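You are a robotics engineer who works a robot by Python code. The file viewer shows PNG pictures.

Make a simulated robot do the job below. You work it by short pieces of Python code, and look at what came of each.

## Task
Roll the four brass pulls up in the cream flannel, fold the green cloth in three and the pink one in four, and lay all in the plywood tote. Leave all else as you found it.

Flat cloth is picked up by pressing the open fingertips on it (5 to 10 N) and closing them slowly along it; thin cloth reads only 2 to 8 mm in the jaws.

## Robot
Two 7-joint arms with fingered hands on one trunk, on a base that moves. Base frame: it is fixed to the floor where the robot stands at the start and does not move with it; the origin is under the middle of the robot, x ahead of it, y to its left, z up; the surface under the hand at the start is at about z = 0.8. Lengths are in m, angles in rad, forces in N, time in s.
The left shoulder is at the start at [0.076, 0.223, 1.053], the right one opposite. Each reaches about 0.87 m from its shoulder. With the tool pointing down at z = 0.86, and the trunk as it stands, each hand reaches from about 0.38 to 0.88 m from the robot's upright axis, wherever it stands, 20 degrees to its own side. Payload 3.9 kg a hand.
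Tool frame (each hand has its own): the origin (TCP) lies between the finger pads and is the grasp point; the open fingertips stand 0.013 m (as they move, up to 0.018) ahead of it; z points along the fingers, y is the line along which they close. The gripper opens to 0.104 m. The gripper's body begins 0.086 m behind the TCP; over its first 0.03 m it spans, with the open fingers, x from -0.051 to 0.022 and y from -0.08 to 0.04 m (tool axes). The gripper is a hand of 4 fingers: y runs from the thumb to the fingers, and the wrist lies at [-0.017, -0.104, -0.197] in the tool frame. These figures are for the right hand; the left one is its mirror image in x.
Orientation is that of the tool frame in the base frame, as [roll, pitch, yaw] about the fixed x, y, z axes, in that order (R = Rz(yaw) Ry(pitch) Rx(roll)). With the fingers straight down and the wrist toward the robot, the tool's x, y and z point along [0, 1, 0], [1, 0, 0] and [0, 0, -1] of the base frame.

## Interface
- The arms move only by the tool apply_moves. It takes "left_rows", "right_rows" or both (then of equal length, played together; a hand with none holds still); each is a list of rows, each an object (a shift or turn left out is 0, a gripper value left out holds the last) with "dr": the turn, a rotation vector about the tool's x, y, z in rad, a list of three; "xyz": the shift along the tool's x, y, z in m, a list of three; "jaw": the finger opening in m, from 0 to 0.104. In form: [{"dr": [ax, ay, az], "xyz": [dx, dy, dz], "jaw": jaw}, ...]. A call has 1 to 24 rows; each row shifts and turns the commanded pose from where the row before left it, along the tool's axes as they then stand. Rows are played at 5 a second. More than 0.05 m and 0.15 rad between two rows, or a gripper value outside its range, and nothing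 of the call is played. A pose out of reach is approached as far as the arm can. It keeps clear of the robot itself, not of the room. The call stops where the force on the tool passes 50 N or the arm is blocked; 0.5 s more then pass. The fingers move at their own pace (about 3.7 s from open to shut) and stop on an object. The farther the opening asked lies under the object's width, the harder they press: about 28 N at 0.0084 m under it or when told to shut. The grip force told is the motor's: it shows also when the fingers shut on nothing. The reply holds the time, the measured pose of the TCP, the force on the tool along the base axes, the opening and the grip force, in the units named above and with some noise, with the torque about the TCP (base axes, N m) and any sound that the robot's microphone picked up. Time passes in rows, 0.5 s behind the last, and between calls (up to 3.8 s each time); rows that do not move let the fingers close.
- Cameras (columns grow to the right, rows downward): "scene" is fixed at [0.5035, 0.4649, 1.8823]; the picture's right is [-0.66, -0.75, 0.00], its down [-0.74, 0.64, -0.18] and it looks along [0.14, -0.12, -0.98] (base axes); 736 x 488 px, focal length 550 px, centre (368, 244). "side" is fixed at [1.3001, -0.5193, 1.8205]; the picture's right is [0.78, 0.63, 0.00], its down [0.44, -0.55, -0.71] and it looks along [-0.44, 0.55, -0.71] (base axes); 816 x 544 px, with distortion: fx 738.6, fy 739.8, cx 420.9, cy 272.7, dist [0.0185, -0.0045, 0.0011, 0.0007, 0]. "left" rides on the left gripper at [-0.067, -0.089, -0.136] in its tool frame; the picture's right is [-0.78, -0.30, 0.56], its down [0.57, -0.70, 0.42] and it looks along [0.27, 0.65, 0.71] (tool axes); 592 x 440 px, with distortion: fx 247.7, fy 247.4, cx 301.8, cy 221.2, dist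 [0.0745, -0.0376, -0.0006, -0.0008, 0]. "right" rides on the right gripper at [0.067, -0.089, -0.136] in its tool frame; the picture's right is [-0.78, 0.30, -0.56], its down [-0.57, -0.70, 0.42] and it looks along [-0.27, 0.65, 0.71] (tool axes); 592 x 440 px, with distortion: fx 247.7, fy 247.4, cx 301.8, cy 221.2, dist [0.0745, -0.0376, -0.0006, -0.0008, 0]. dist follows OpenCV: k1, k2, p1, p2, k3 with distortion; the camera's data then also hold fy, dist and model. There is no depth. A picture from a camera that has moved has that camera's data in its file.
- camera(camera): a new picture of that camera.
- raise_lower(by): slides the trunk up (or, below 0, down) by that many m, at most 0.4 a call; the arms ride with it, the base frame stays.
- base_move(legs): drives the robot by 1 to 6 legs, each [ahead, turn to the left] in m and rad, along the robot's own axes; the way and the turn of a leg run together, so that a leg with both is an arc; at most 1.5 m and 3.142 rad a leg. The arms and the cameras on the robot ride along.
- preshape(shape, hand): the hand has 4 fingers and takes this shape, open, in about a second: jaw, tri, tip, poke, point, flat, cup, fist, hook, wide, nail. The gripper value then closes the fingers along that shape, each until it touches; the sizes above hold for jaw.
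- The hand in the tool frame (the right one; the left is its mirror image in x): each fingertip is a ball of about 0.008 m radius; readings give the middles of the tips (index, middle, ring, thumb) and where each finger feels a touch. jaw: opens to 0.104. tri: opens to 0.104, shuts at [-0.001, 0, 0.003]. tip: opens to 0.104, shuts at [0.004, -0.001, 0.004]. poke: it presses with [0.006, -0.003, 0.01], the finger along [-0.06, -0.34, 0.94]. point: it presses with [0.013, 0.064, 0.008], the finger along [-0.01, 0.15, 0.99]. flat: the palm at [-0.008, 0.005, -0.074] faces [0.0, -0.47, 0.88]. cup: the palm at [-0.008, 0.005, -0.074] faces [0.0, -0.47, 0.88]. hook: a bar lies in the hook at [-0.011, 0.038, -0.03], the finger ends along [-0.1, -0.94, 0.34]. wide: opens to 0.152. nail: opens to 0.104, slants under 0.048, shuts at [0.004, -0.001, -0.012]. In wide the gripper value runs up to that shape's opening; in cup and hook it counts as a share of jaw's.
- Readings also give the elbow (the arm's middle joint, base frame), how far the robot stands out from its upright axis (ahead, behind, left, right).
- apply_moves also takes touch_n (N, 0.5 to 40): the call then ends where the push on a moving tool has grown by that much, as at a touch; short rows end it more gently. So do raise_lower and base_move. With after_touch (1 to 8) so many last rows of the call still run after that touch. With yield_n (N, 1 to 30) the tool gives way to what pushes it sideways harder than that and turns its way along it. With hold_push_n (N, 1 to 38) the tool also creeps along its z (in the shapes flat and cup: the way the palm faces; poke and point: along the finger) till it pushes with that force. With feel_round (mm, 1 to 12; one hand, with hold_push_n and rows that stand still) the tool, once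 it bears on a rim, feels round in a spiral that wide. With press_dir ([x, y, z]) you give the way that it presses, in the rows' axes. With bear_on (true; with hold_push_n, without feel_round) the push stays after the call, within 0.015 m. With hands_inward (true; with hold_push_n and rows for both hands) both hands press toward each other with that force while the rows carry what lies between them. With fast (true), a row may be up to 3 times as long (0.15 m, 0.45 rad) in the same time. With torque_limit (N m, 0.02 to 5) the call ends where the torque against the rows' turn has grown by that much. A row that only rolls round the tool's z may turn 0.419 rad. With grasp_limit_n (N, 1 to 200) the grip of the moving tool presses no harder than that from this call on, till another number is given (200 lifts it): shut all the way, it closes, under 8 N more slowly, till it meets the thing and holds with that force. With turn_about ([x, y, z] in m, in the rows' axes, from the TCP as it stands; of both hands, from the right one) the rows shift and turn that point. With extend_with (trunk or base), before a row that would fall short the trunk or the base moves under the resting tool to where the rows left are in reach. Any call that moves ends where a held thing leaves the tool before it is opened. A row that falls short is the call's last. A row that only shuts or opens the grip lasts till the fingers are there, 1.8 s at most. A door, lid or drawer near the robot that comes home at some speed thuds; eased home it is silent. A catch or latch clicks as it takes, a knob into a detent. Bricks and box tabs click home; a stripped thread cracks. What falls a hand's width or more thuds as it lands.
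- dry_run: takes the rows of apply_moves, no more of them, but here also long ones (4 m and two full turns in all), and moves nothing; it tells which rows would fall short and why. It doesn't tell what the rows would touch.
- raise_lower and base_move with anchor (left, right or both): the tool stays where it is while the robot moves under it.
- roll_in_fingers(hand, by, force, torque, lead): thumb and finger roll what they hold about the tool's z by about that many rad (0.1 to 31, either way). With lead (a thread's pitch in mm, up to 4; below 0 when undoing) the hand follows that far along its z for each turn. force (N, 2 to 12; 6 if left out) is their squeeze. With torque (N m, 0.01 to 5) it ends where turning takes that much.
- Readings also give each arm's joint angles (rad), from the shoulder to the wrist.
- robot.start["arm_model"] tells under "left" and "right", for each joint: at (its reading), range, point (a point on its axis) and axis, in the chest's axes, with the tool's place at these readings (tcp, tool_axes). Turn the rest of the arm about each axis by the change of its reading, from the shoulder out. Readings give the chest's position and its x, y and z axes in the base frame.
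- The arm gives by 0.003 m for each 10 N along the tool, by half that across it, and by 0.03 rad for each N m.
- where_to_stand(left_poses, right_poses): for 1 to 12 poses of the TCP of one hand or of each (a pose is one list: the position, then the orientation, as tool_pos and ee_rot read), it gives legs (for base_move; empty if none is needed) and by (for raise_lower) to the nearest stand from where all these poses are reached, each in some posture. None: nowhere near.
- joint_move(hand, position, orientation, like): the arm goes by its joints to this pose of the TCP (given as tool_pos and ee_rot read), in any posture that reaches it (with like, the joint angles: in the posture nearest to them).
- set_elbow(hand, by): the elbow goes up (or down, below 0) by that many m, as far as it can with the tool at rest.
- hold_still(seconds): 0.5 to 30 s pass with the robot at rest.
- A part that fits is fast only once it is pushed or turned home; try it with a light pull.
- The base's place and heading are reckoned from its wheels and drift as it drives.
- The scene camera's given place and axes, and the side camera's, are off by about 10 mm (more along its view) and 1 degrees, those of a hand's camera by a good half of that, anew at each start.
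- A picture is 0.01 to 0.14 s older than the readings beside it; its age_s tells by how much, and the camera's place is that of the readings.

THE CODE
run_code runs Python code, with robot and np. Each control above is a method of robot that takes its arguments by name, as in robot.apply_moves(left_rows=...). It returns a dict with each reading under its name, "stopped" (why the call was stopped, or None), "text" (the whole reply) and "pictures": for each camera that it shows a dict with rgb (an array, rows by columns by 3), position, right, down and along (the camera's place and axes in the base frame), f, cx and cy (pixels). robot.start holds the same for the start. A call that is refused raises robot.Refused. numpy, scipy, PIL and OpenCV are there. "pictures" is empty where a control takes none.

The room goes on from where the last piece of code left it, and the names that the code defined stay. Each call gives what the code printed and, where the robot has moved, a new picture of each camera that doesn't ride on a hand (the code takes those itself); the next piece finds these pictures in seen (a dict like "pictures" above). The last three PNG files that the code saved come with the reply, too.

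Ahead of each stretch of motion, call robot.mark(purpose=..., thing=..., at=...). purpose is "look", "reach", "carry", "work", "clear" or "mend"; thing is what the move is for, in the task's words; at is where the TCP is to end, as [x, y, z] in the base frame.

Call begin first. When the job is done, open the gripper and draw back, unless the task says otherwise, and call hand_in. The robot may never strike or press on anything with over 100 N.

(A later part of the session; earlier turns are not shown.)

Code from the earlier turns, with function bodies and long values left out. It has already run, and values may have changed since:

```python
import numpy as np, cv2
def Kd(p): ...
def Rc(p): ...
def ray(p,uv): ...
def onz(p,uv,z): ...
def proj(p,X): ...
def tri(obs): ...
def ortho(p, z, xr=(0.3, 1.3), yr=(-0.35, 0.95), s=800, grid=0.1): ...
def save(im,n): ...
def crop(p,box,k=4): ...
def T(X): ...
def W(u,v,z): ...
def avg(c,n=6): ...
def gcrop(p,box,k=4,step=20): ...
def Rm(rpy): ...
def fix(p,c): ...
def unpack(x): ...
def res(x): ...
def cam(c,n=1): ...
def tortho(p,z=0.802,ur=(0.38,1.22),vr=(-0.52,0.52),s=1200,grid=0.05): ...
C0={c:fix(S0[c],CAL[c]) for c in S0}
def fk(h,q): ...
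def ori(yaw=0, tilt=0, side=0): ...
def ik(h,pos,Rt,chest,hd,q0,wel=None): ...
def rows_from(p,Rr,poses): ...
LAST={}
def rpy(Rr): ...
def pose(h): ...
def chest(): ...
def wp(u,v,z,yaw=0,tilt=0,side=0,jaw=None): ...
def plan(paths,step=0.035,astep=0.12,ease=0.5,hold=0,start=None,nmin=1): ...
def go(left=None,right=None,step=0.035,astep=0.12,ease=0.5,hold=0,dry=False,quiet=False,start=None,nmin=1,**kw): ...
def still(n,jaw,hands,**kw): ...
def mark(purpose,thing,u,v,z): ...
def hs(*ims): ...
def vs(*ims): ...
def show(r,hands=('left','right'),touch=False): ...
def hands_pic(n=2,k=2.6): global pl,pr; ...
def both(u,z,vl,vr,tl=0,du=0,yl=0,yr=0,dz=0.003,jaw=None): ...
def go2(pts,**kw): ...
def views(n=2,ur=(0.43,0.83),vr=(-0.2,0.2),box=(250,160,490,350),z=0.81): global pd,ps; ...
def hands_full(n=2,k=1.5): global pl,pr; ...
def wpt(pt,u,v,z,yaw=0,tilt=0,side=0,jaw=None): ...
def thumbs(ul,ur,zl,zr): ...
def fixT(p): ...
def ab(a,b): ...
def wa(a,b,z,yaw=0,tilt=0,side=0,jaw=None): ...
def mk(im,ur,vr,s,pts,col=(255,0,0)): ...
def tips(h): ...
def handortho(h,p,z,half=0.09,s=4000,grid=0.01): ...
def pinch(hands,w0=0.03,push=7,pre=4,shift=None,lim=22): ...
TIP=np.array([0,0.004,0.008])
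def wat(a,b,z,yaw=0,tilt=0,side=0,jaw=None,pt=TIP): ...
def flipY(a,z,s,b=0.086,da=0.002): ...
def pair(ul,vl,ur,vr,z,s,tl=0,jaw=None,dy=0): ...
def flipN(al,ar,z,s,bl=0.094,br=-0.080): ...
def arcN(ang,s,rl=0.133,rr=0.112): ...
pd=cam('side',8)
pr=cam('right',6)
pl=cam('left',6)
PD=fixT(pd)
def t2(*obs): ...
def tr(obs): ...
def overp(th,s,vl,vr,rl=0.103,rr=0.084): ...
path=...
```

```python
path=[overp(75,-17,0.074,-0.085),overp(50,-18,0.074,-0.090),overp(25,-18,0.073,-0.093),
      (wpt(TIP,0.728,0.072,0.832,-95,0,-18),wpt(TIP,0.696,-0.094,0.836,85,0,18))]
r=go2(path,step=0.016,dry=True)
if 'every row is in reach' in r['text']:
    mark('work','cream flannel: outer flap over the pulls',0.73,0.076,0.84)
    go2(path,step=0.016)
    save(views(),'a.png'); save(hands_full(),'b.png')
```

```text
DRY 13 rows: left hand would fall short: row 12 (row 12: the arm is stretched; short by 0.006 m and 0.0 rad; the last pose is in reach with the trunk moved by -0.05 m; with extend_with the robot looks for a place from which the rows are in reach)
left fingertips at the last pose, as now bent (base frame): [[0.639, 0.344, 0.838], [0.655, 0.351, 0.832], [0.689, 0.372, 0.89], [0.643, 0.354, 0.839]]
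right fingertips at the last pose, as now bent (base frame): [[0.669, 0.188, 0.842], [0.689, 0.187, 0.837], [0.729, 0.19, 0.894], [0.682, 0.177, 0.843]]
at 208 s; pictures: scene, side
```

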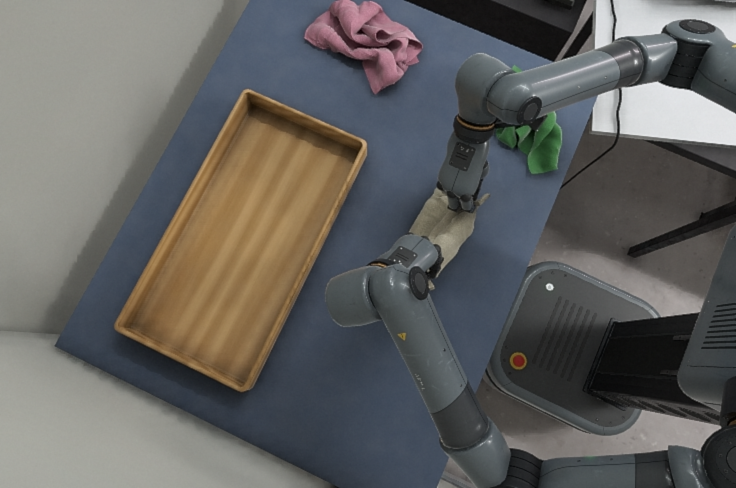

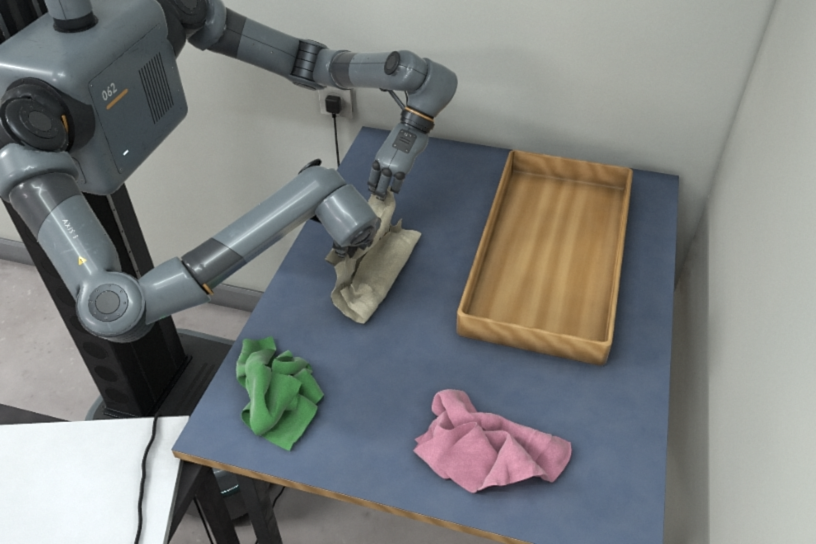

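```python
path=[overp(75,-16,0.074,-0.085),overp(50,-16,0.074,-0.090),overp(25,-15,0.073,-0.093),
      (wpt(TIP,0.728,0.072,0.832,-95,0,-14),wpt(TIP,0.696,-0.094,0.836,85,0,16))]
r=go2(path,step=0.016,dry=True)
if 'every row is in reach' in r['text']:
    mark('work','cream flannel: outer flap over the pulls',0.73,0.076,0.84)
    go2(path,step=0.016)
    save(views(),'a.png'); save(hands_full(),'b.png')
```

```text
DRY 13 rows: every row is in reach
left fingertips at the last pose, as now bent (base frame): [[0.639, 0.344, 0.838], [0.655, 0.351, 0.833], [0.685, 0.371, 0.893], [0.642, 0.354, 0.839]]
right fingertips at the last pose, as now bent (base frame): [[0.669, 0.188, 0.841], [0.689, 0.187, 0.837], [0.727, 0.189, 0.896], [0.681, 0.176, 0.843]]
t=211.1 stop=
  left T [0.7294 0.0758 0.8387] F [ 0.1 -3.8  0.4] w 0.003 gf 22.1 elb [0.46 0.21 1.09] touch None
  right T [ 0.6982 -0.0974  0.843 ] F [0.4 3.5 0. ] w 0.0026 gf 22.2 elb [ 0.43 -0.33  1.06] touch None
at 211 s; pictures: scene, side, a.png, b.png
```

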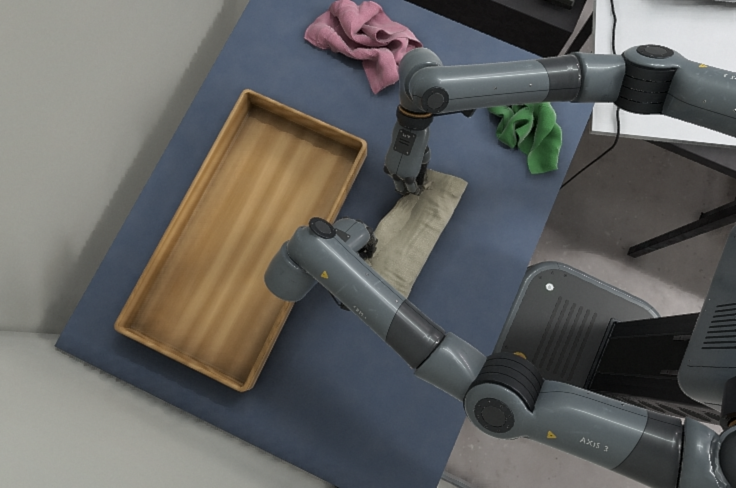

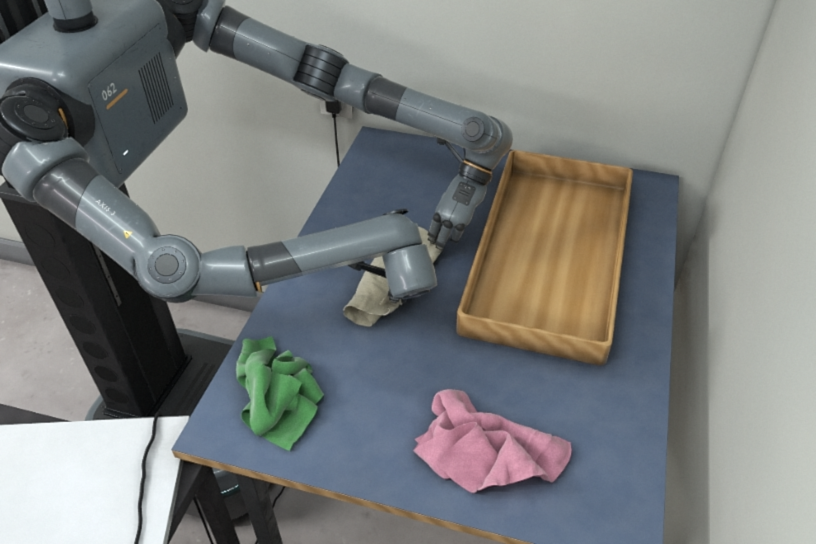

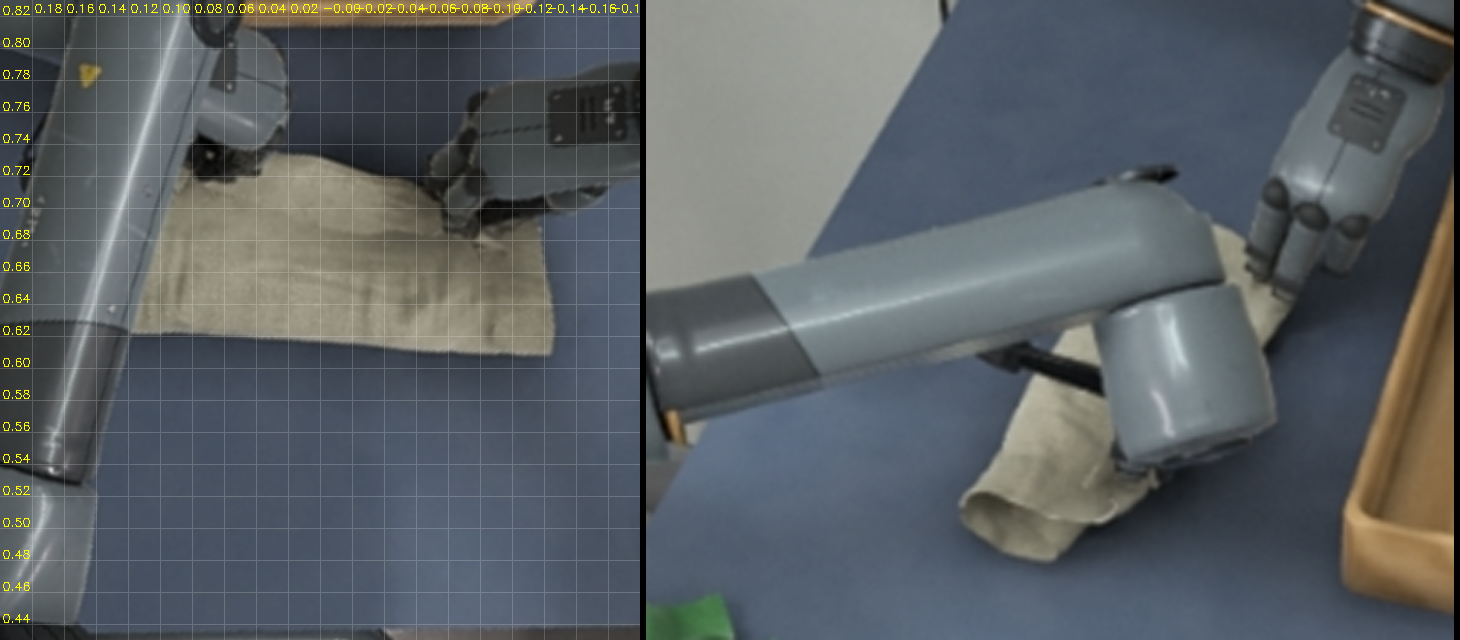

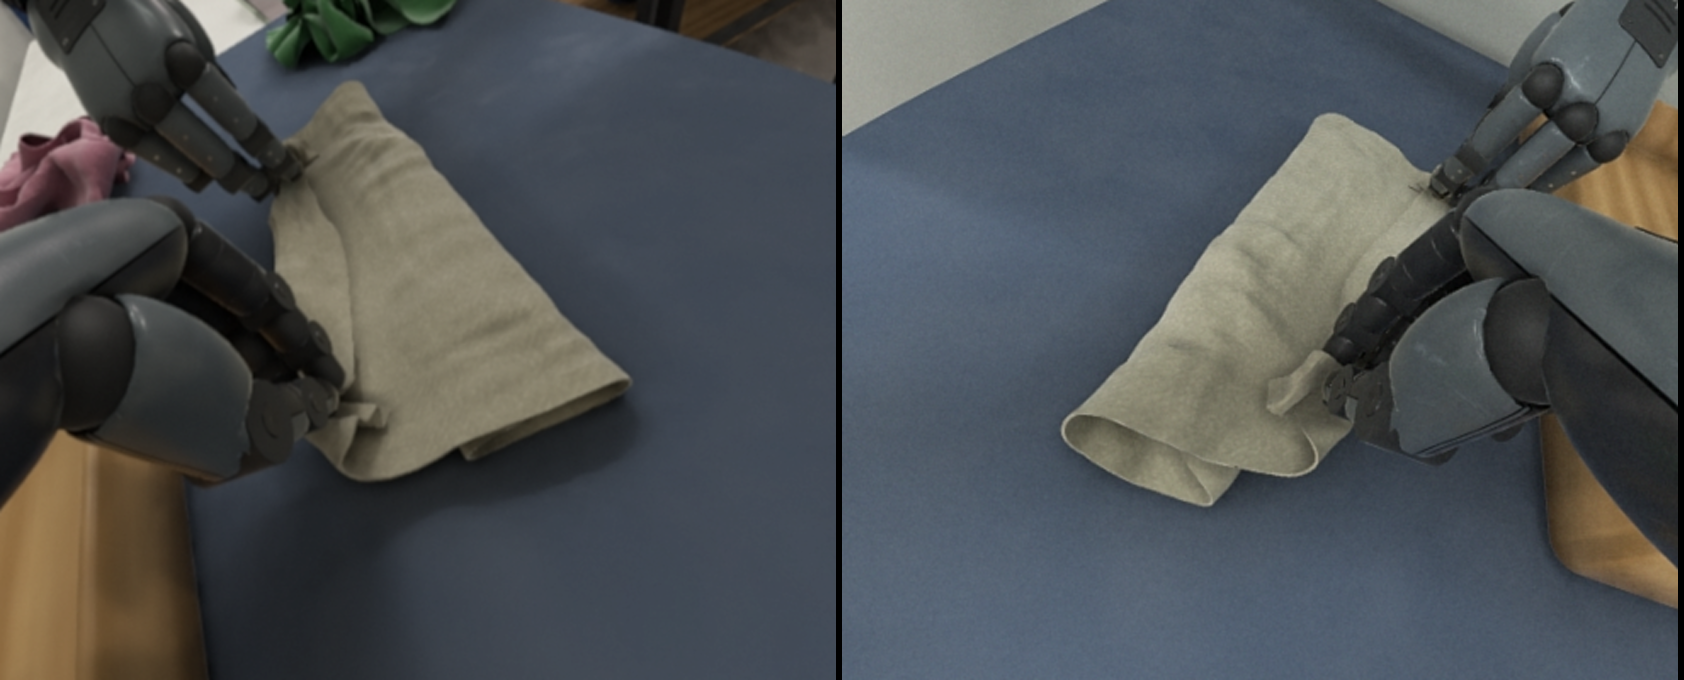

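```python
pd=cam('side',6); ps=cam('scene',8); pr=cam('right',6); pl=cam('left',6)
ur=(0.58,0.78);vr=(-0.17,0.15)
a=tortho(fixT(ps),0.835,ur,vr,2500,0.02); b=tortho(fixT(pd),0.83,ur,vr,2500,0.02)
c=tortho(pl,0.835,ur,vr,2500,0.02); d=tortho(pr,0.835,ur,vr,2500,0.02)
save(vs(hs(a,b),hs(c,d)),'a.png')
save(hs(crop(pl,(230,90,400,340),4),crop(pr,(190,130,380,350),4.5)),'b.png')
for h in('left','right'): print(tips(h))
```

```text
[[0.7218 0.0697 0.8375]
 [0.7382 0.0678 0.8336]
 [0.775  0.0756 0.894 ]
 [0.729  0.0769 0.84  ]]
[[ 0.6907 -0.0836  0.8411]
 [ 0.7085 -0.092   0.8368]
 [ 0.7436 -0.1047  0.8959]
 [ 0.6971 -0.0991  0.8437]]
at 211 s; pictures: a.png, b.png
```

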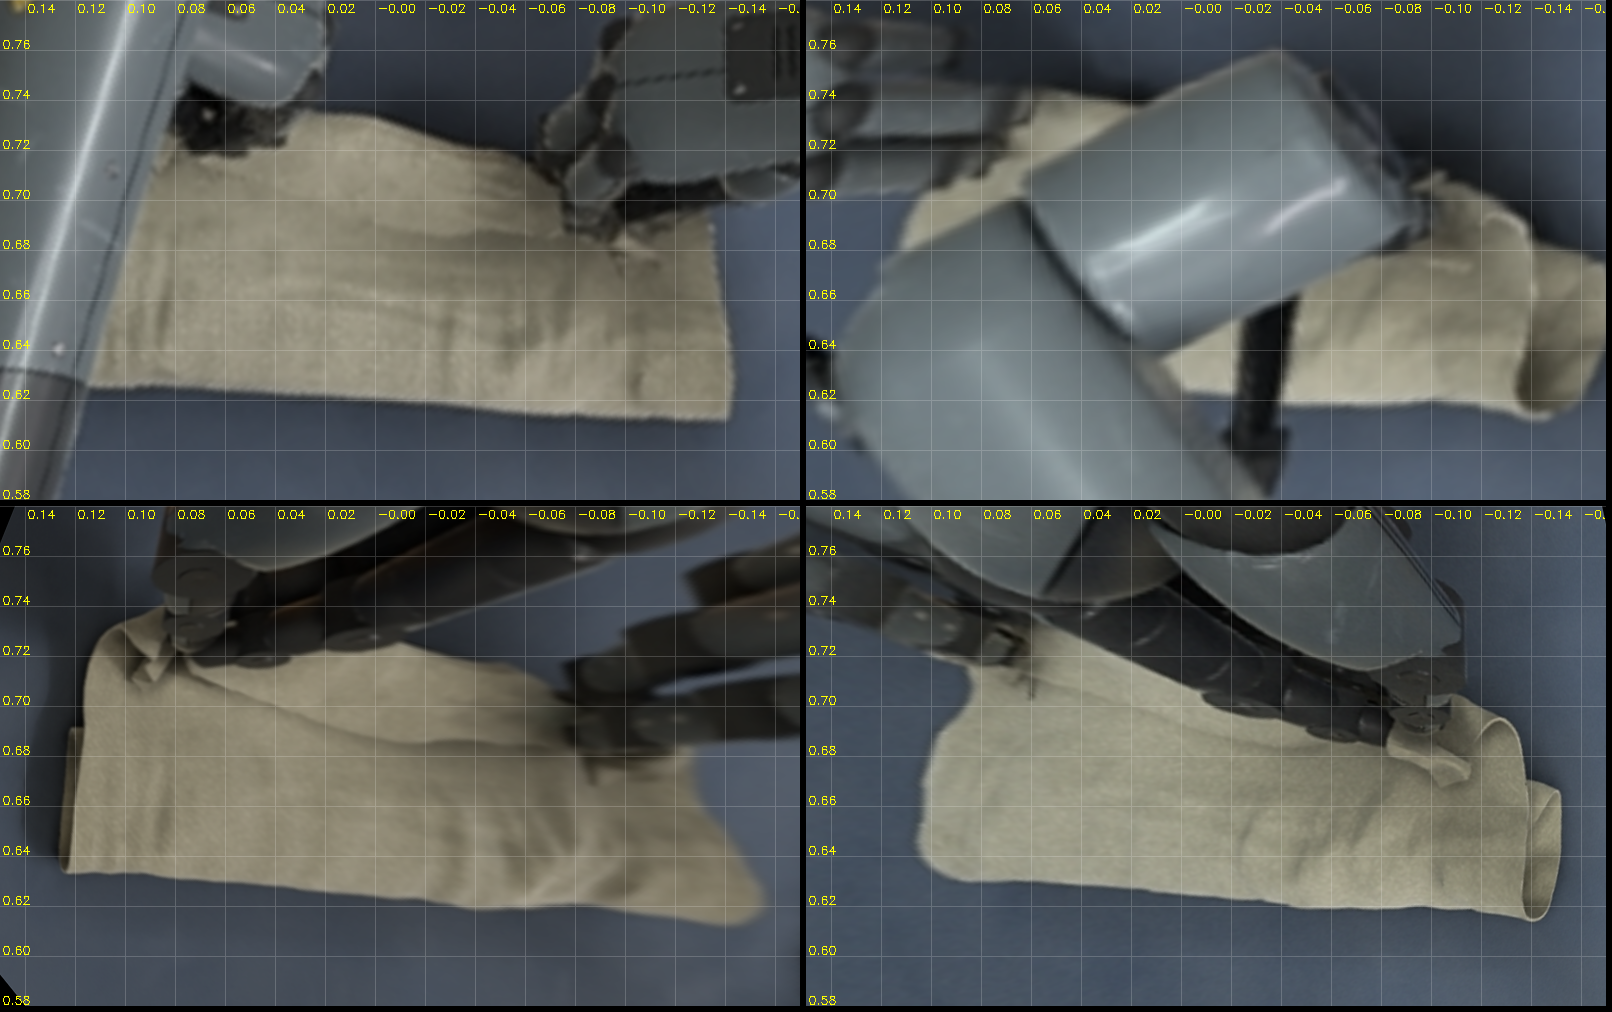

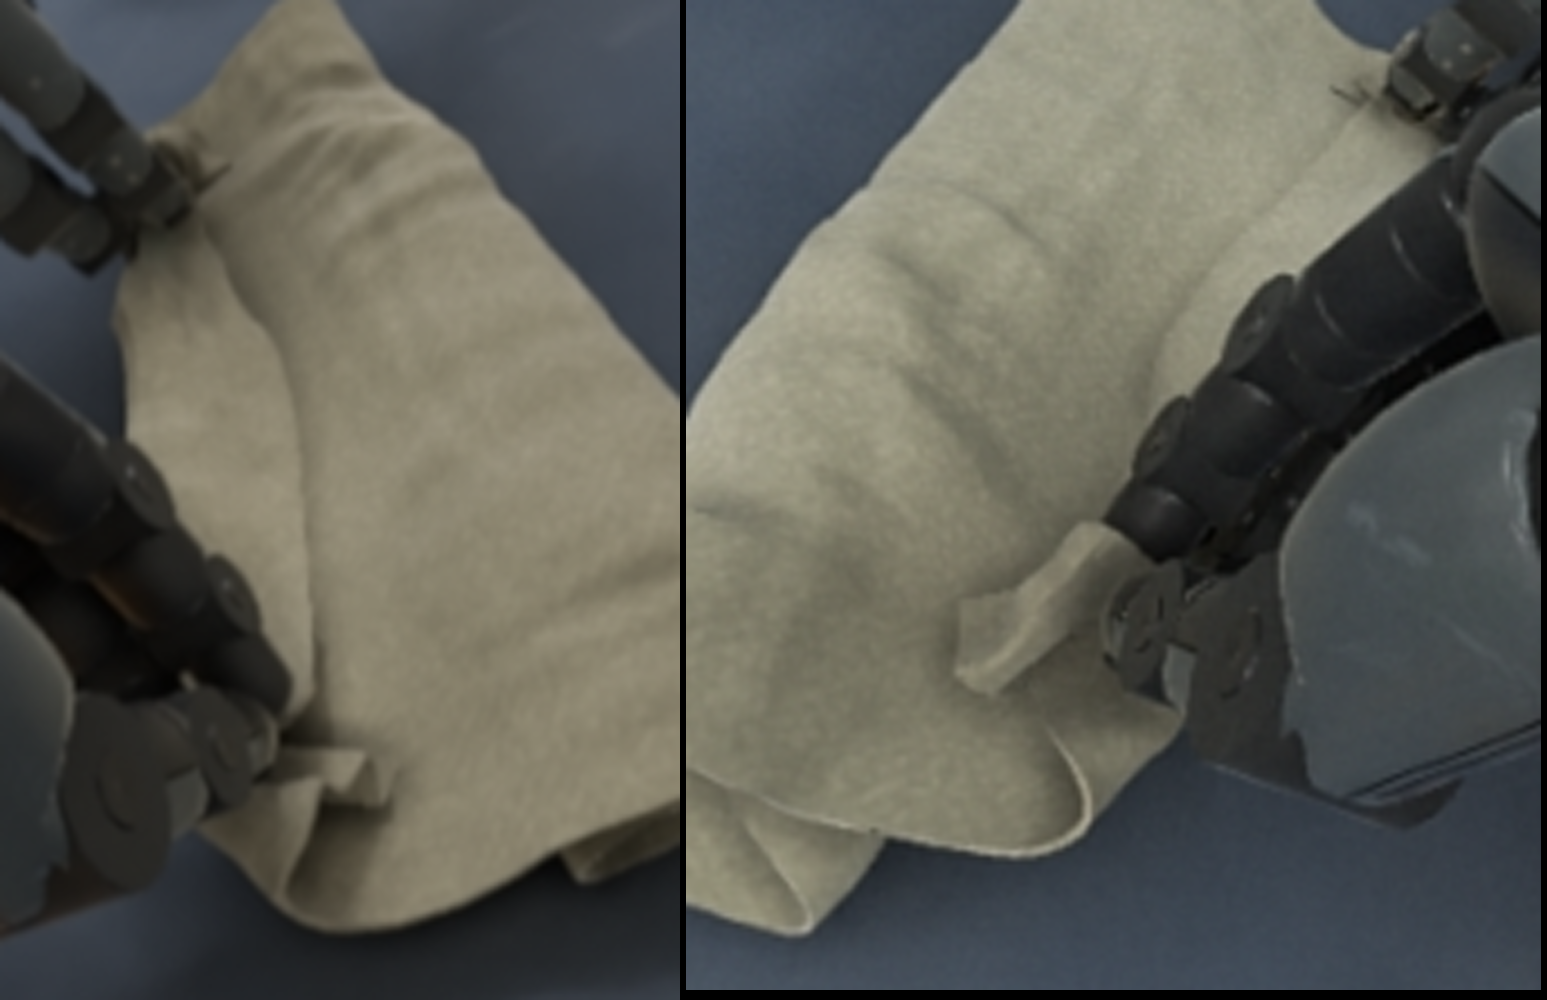

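```python
mark('work','cream flannel: lay the tail beyond the roll',0.728,0.074,0.822)
go2([(wpt(TIP,0.728,0.070,0.820,-95,0,-13),wpt(TIP,0.697,-0.092,0.825,85,0,15)),
     (wpt(TIP,0.727,0.069,0.812,-95,0,-12),wpt(TIP,0.696,-0.091,0.817,85,0,14))],step=0.008)
mark('clear','cream flannel',0.735,0.08,0.87)
still(2,0.036,('left','right'))
go2([(wpt(TIP,0.733,0.071,0.835,-95,0,-8,0.04),wpt(TIP,0.702,-0.093,0.84,85,0,10,0.04)),
     (wpt(TIP,0.725,0.085,0.875,-85,0,0),wpt(TIP,0.70,-0.12,0.88,80,0,0))],step=0.02)
save(views(),'a.png'); save(hands_full(),'b.png')
```

```text
t=212.1 stop=
  left T [0.7295 0.075  0.8199] F [ 0.5 -2.2  0.1] w 0.003 gf 21.9 elb [0.45 0.21 1.08] touch None
  right T [ 0.6973 -0.0953  0.8243] F [0.1 1.2 0.2] w 0.0026 gf 22.0 elb [ 0.43 -0.33  1.06] touch None
t=213.4 stop=
  left T [0.7298 0.0751 0.8201] F [ 0.8 -1.   0.2] w 0.0366 gf 0.1 elb [0.45 0.21 1.08] touch None
  right T [ 0.6974 -0.0959  0.824 ] F [-0.1 -0.   0. ] w 0.037 gf 0.0 elb [ 0.43 -0.33  1.06] touch None
t=215.0 stop=
  left T [0.7246 0.0891 0.8826] F [ 0.2 -0.1 -0.1] w 0.04 gf 0.0 elb [0.4  0.3  1.04] touch None
  right T [ 0.6989 -0.1237  0.8882] F [-0.1  0.   0.1] w 0.04 gf 0.0 elb [ 0.39 -0.4   1.05] touch None
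at 215 s; pictures: scene, side, a.png, b.png
```

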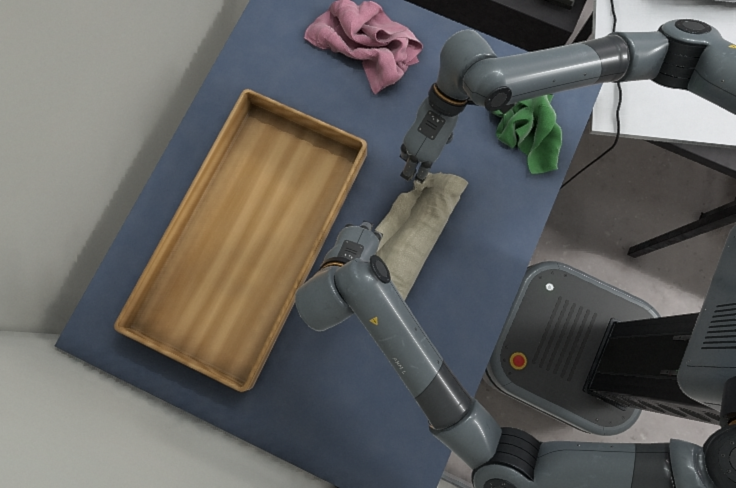

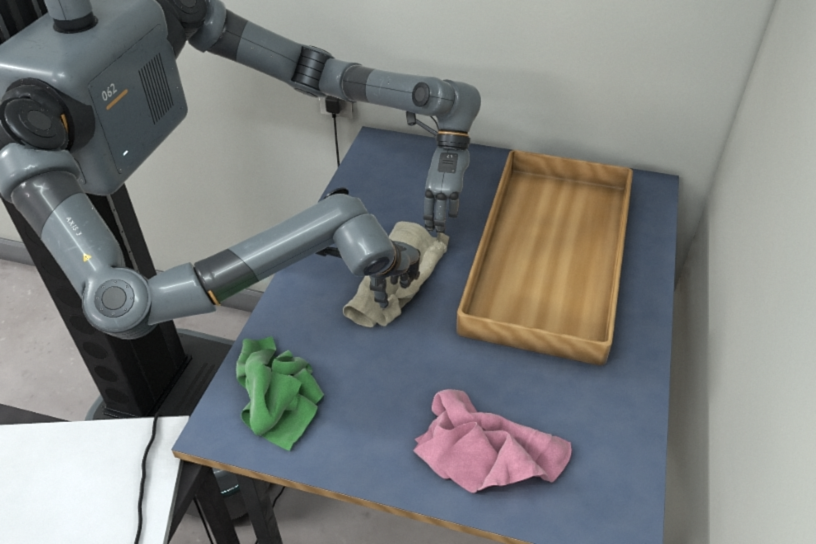

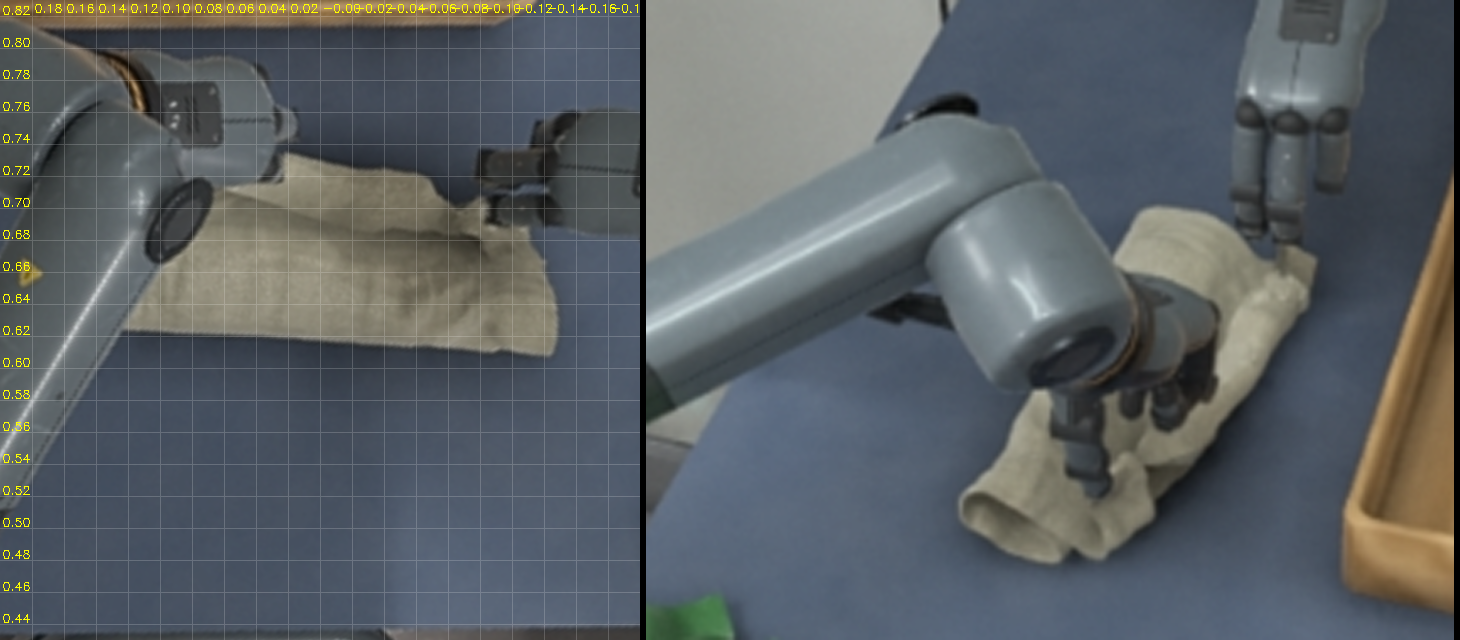

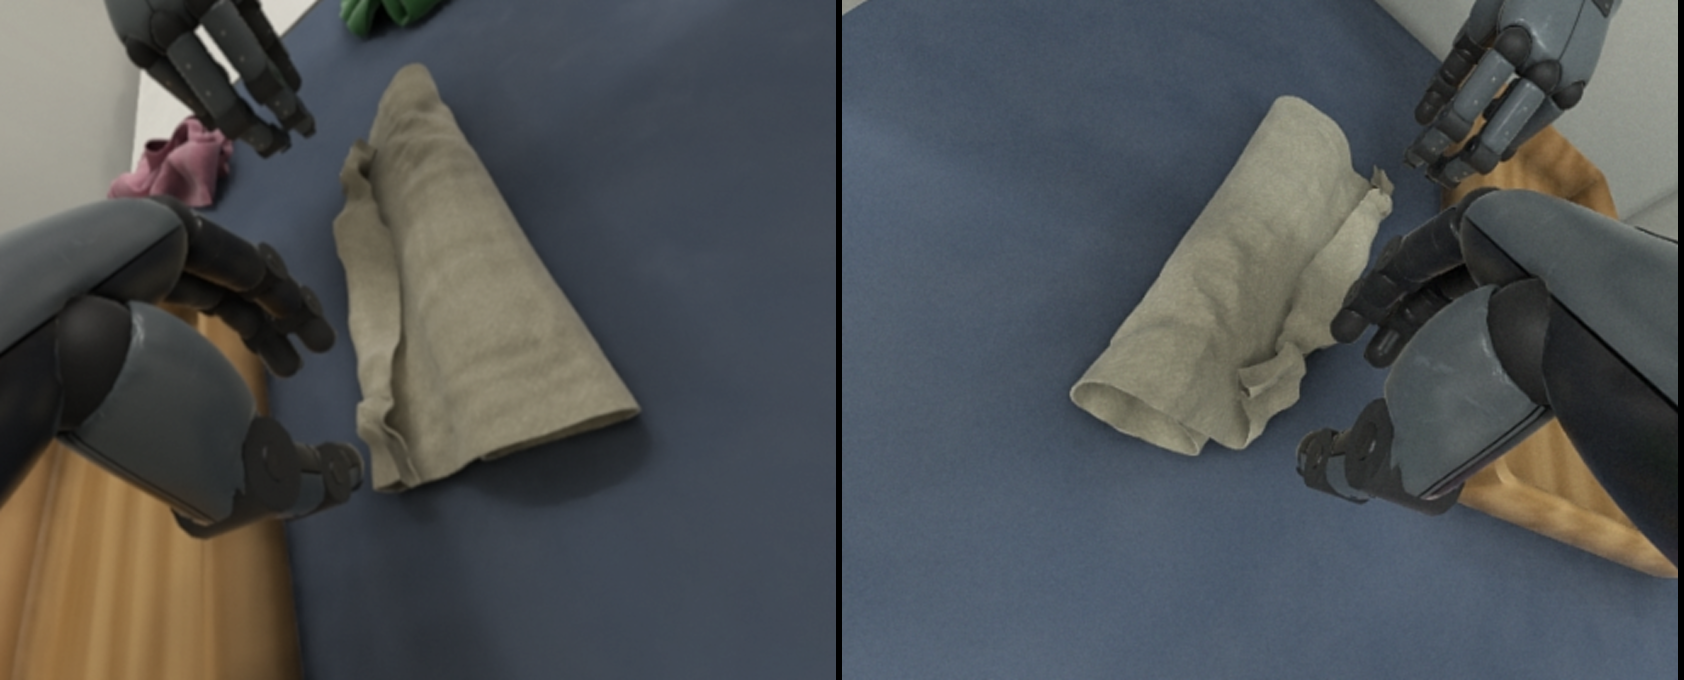

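```python
pd=cam('side',6); ps=cam('scene',8); pr=cam('right',6); pl=cam('left',6)
ur=(0.58,0.78);vr=(-0.17,0.15)
a=tortho(fixT(ps),0.82,ur,vr,2500,0.02); b=tortho(fixT(pd),0.81,ur,vr,2500,0.02)
c=tortho(pl,0.82,ur,vr,2500,0.02); d=tortho(pr,0.82,ur,vr,2500,0.02)
save(vs(hs(a,b),hs(c,d)),'a.png')
save(hs(gcrop(pr,(120,80,340,330),4),gcrop(pd,(335,275,415,335),10)),'b.png')
for uv in [(565,185),(590,163),(612,140)]: print(T(onz(ps,uv,0.0)))
print(LAST['stands out'],LAST['trunk travel left (down, up)'],LAST['chest position'])
print(T(onz(pd,(285,492),0.0)),T(onz(pd,(272,508),0.0)))
```

```text
[ 0.2635 -0.5756  0.    ]
[ 0.2134 -0.6894  0.    ]
[ 0.1735 -0.804   0.    ]
[0.68, 0.24, 0.42, 0.44] [-0.646, 0.294] [0.1106, -0.0001, 1.193]
[ 0.3708 -0.1119  0.    ] [ 0.3564 -0.164   0.    ]
at 215 s; pictures: a.png, b.png
```

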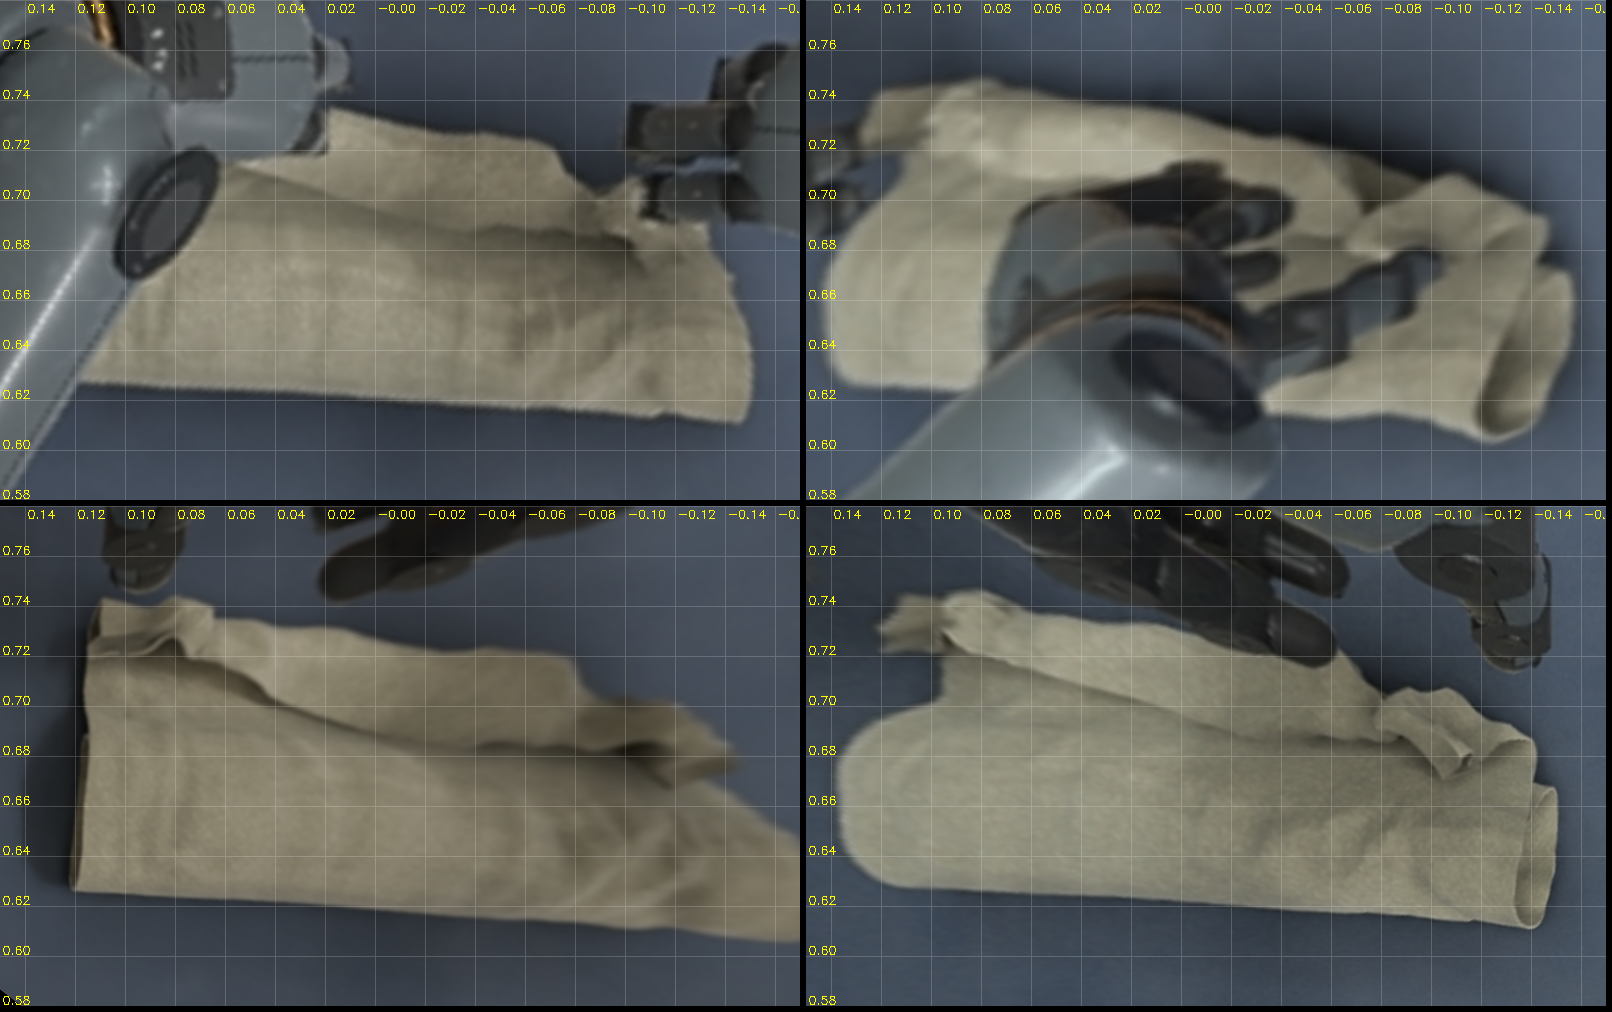

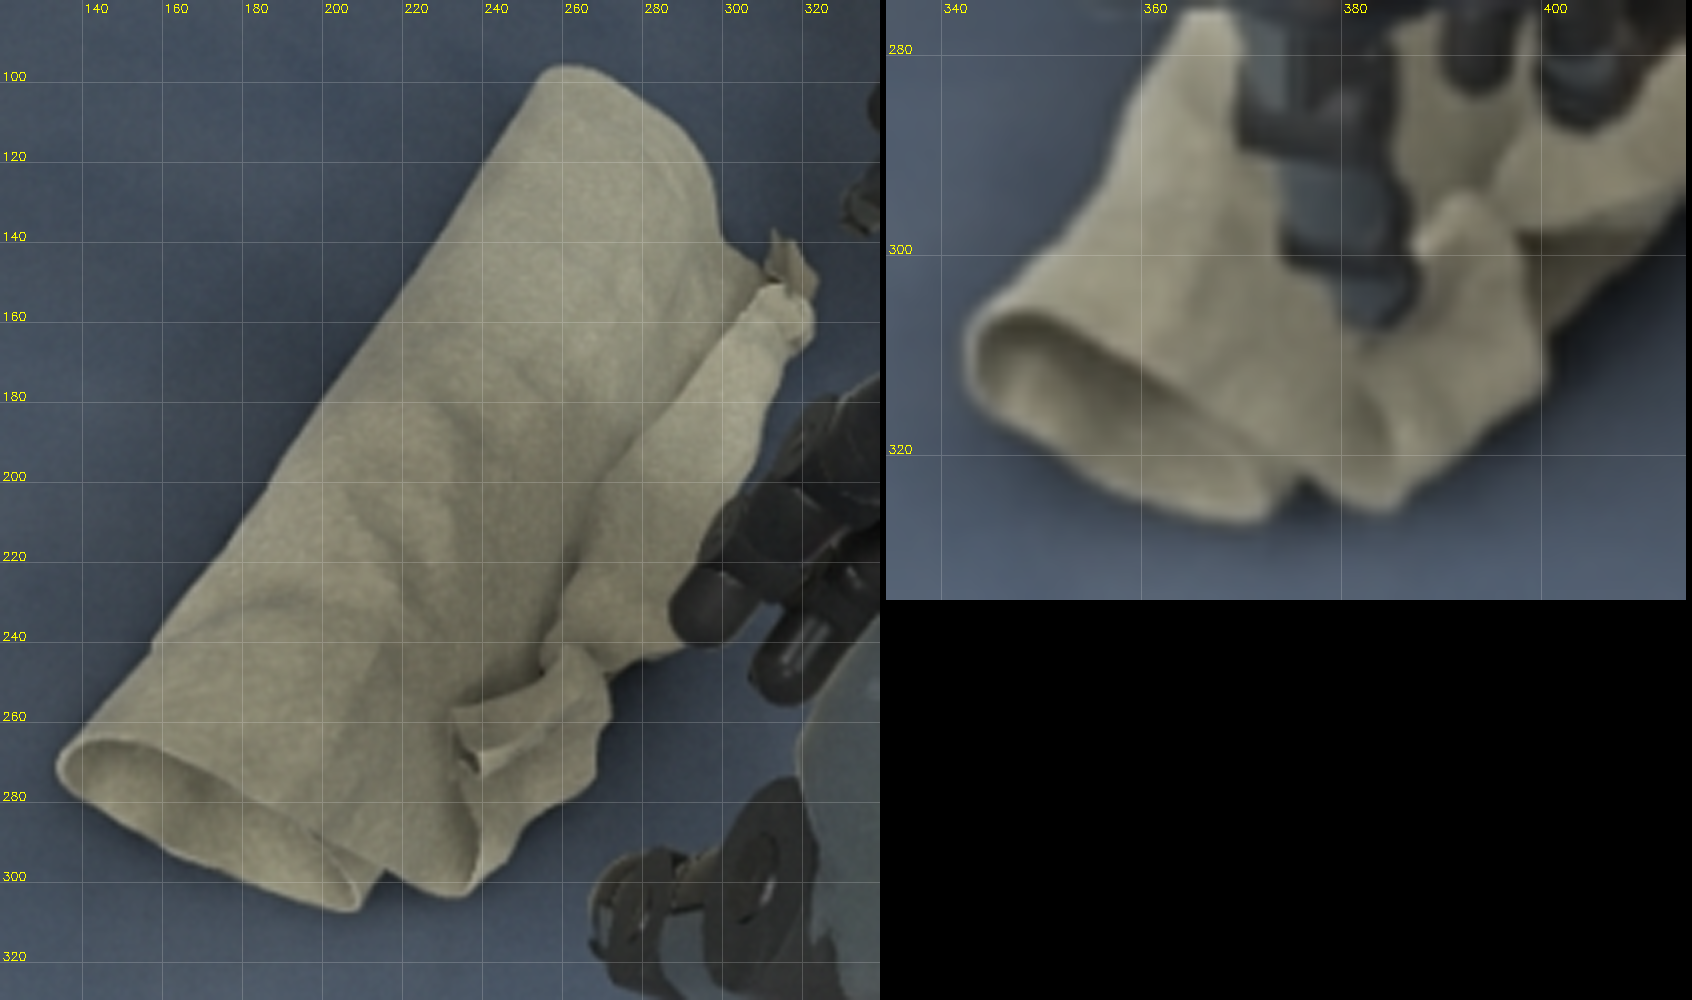

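```python
print(C0.keys())
ur=(0.42,0.70);vr=(-0.48,-0.18)
a=tortho(fixT(C0['scene']),0.815,ur,vr,2600,0.02); b=tortho(fixT(pd),0.815,ur,vr,2600,0.02)
ur2=(0.77,1.09);vr2=(-0.49,-0.19)
c=tortho(fixT(ps),0.815,ur2,vr2,2600,0.02); d=tortho(fixT(pd),0.815,ur2,vr2,2600,0.02)
save(hs(a,b),'a.png'); save(hs(c,d),'b.png')
```

```text
dict_keys(['scene', 'side', 'left', 'right'])
at 215 s; pictures: a.png, b.png
```

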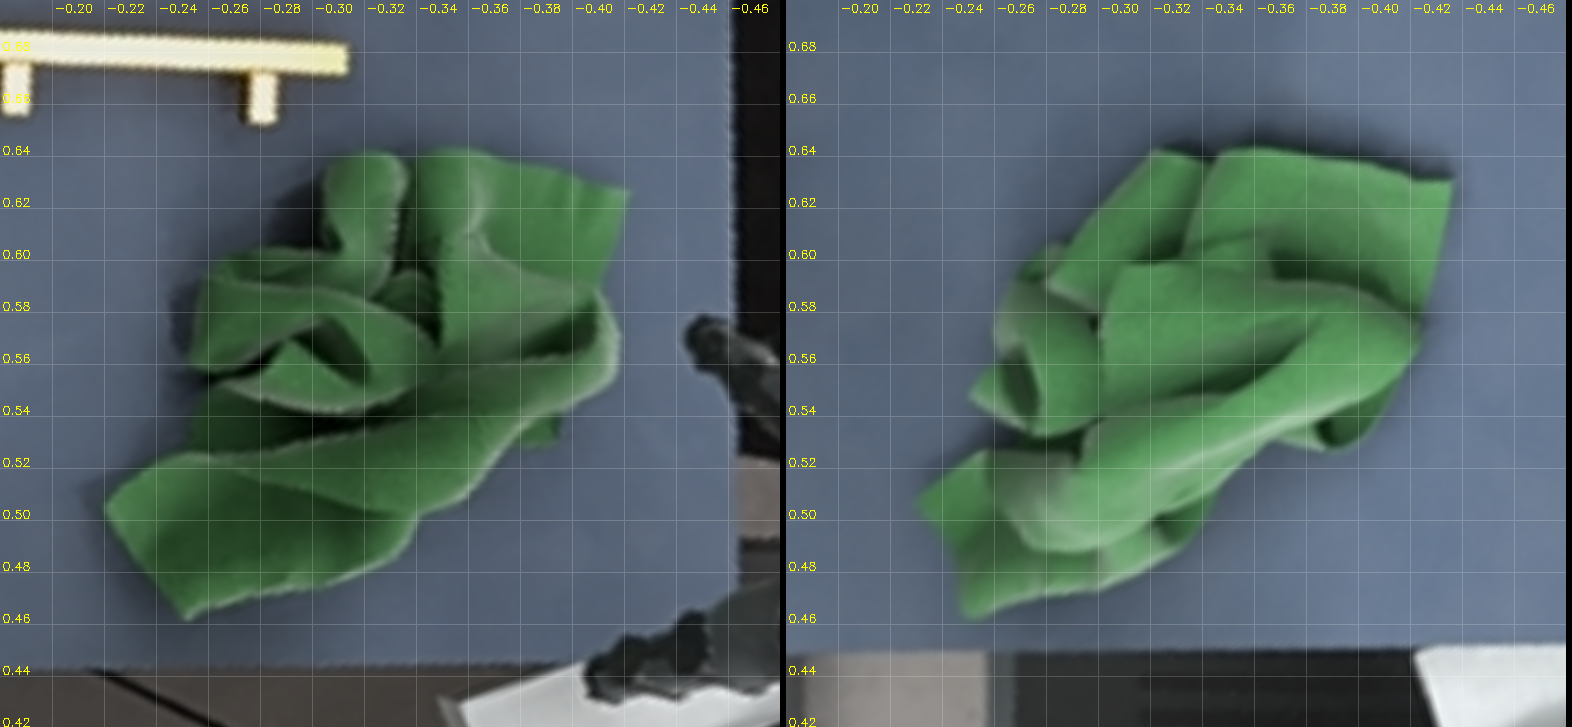

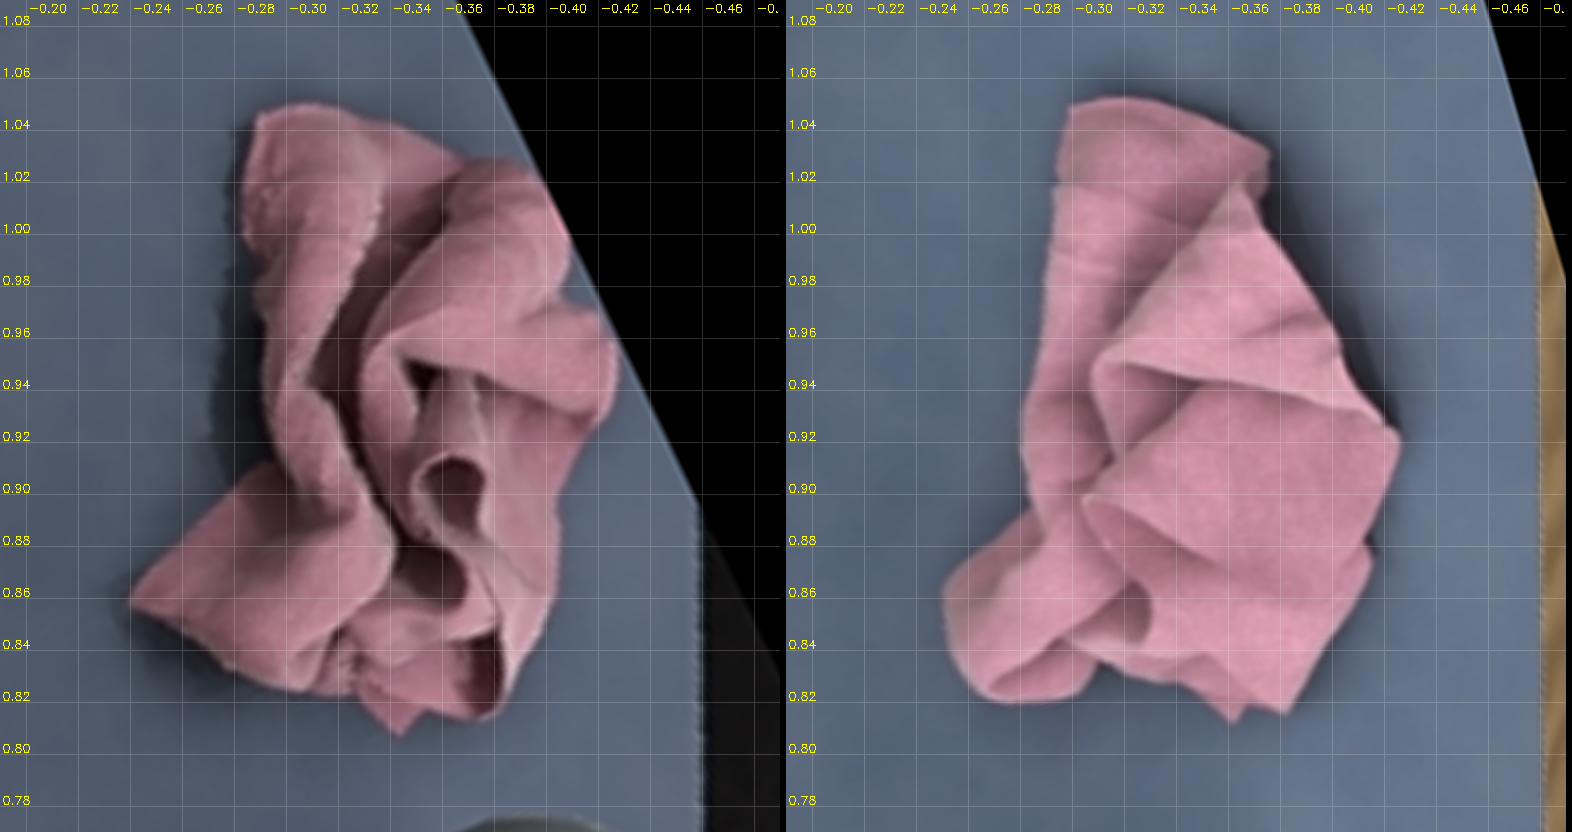

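```python
mark('reach','flannel roll',0.647,-0.012,0.865)
show(robot.preshape(shape='jaw',hand='left'),('left',))
pth=[(wp(0.68,0.03,0.89,-40,2,0,0.072),wp(0.66,-0.23,0.93,55,0,0)),(wp(0.647,-0.012,0.865,-4,3,0,0.072),wp(0.62,-0.33,0.94,20,0,0))]
r=go2(pth,dry=True)
if 'every row is in reach' in r['text']:
    go2(pth)
    save(views(),'a.png'); save(hands_full(),'b.png'); print(tips('left'))
```

```text
t=215.9 stop=
  left T [0.7242 0.0884 0.8827] F [0.2 0.  0. ] w 0.0966 gf 0.1 elb [0.4  0.3  1.04] touch None
DRY 14 rows: every row is in reach
left fingertips at the last pose, as now bent (base frame): [[0.662, 0.247, 0.865], [0.654, 0.268, 0.864], [0.643, 0.289, 0.867], [0.545, 0.219, 0.861]]
right fingertips at the last pose, as now bent (base frame): [[0.714, -0.04, 0.936], [0.728, -0.054, 0.938], [0.714, -0.092, 0.995], [0.678, -0.085, 0.937]]
t=219.4 stop=
  left T [ 0.6473 -0.0123  0.8658] F [-0.  -0.1 -0.2] w 0.071 gf 0.0 elb [0.3  0.24 0.94] touch None
  right T [ 0.62   -0.3296  0.9403] F [-0.3  0.2 -0.2] w 0.04 gf 0.0 elb [ 0.21 -0.53  1.08] touch None
[[ 0.6903 -0.0257  0.8633]
 [ 0.6922 -0.0047  0.8638]
 [ 0.6937  0.0169  0.8669]
 [ 0.602  -0.0095  0.8604]]
at 219 s; pictures: scene, side, a.png, b.png
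```

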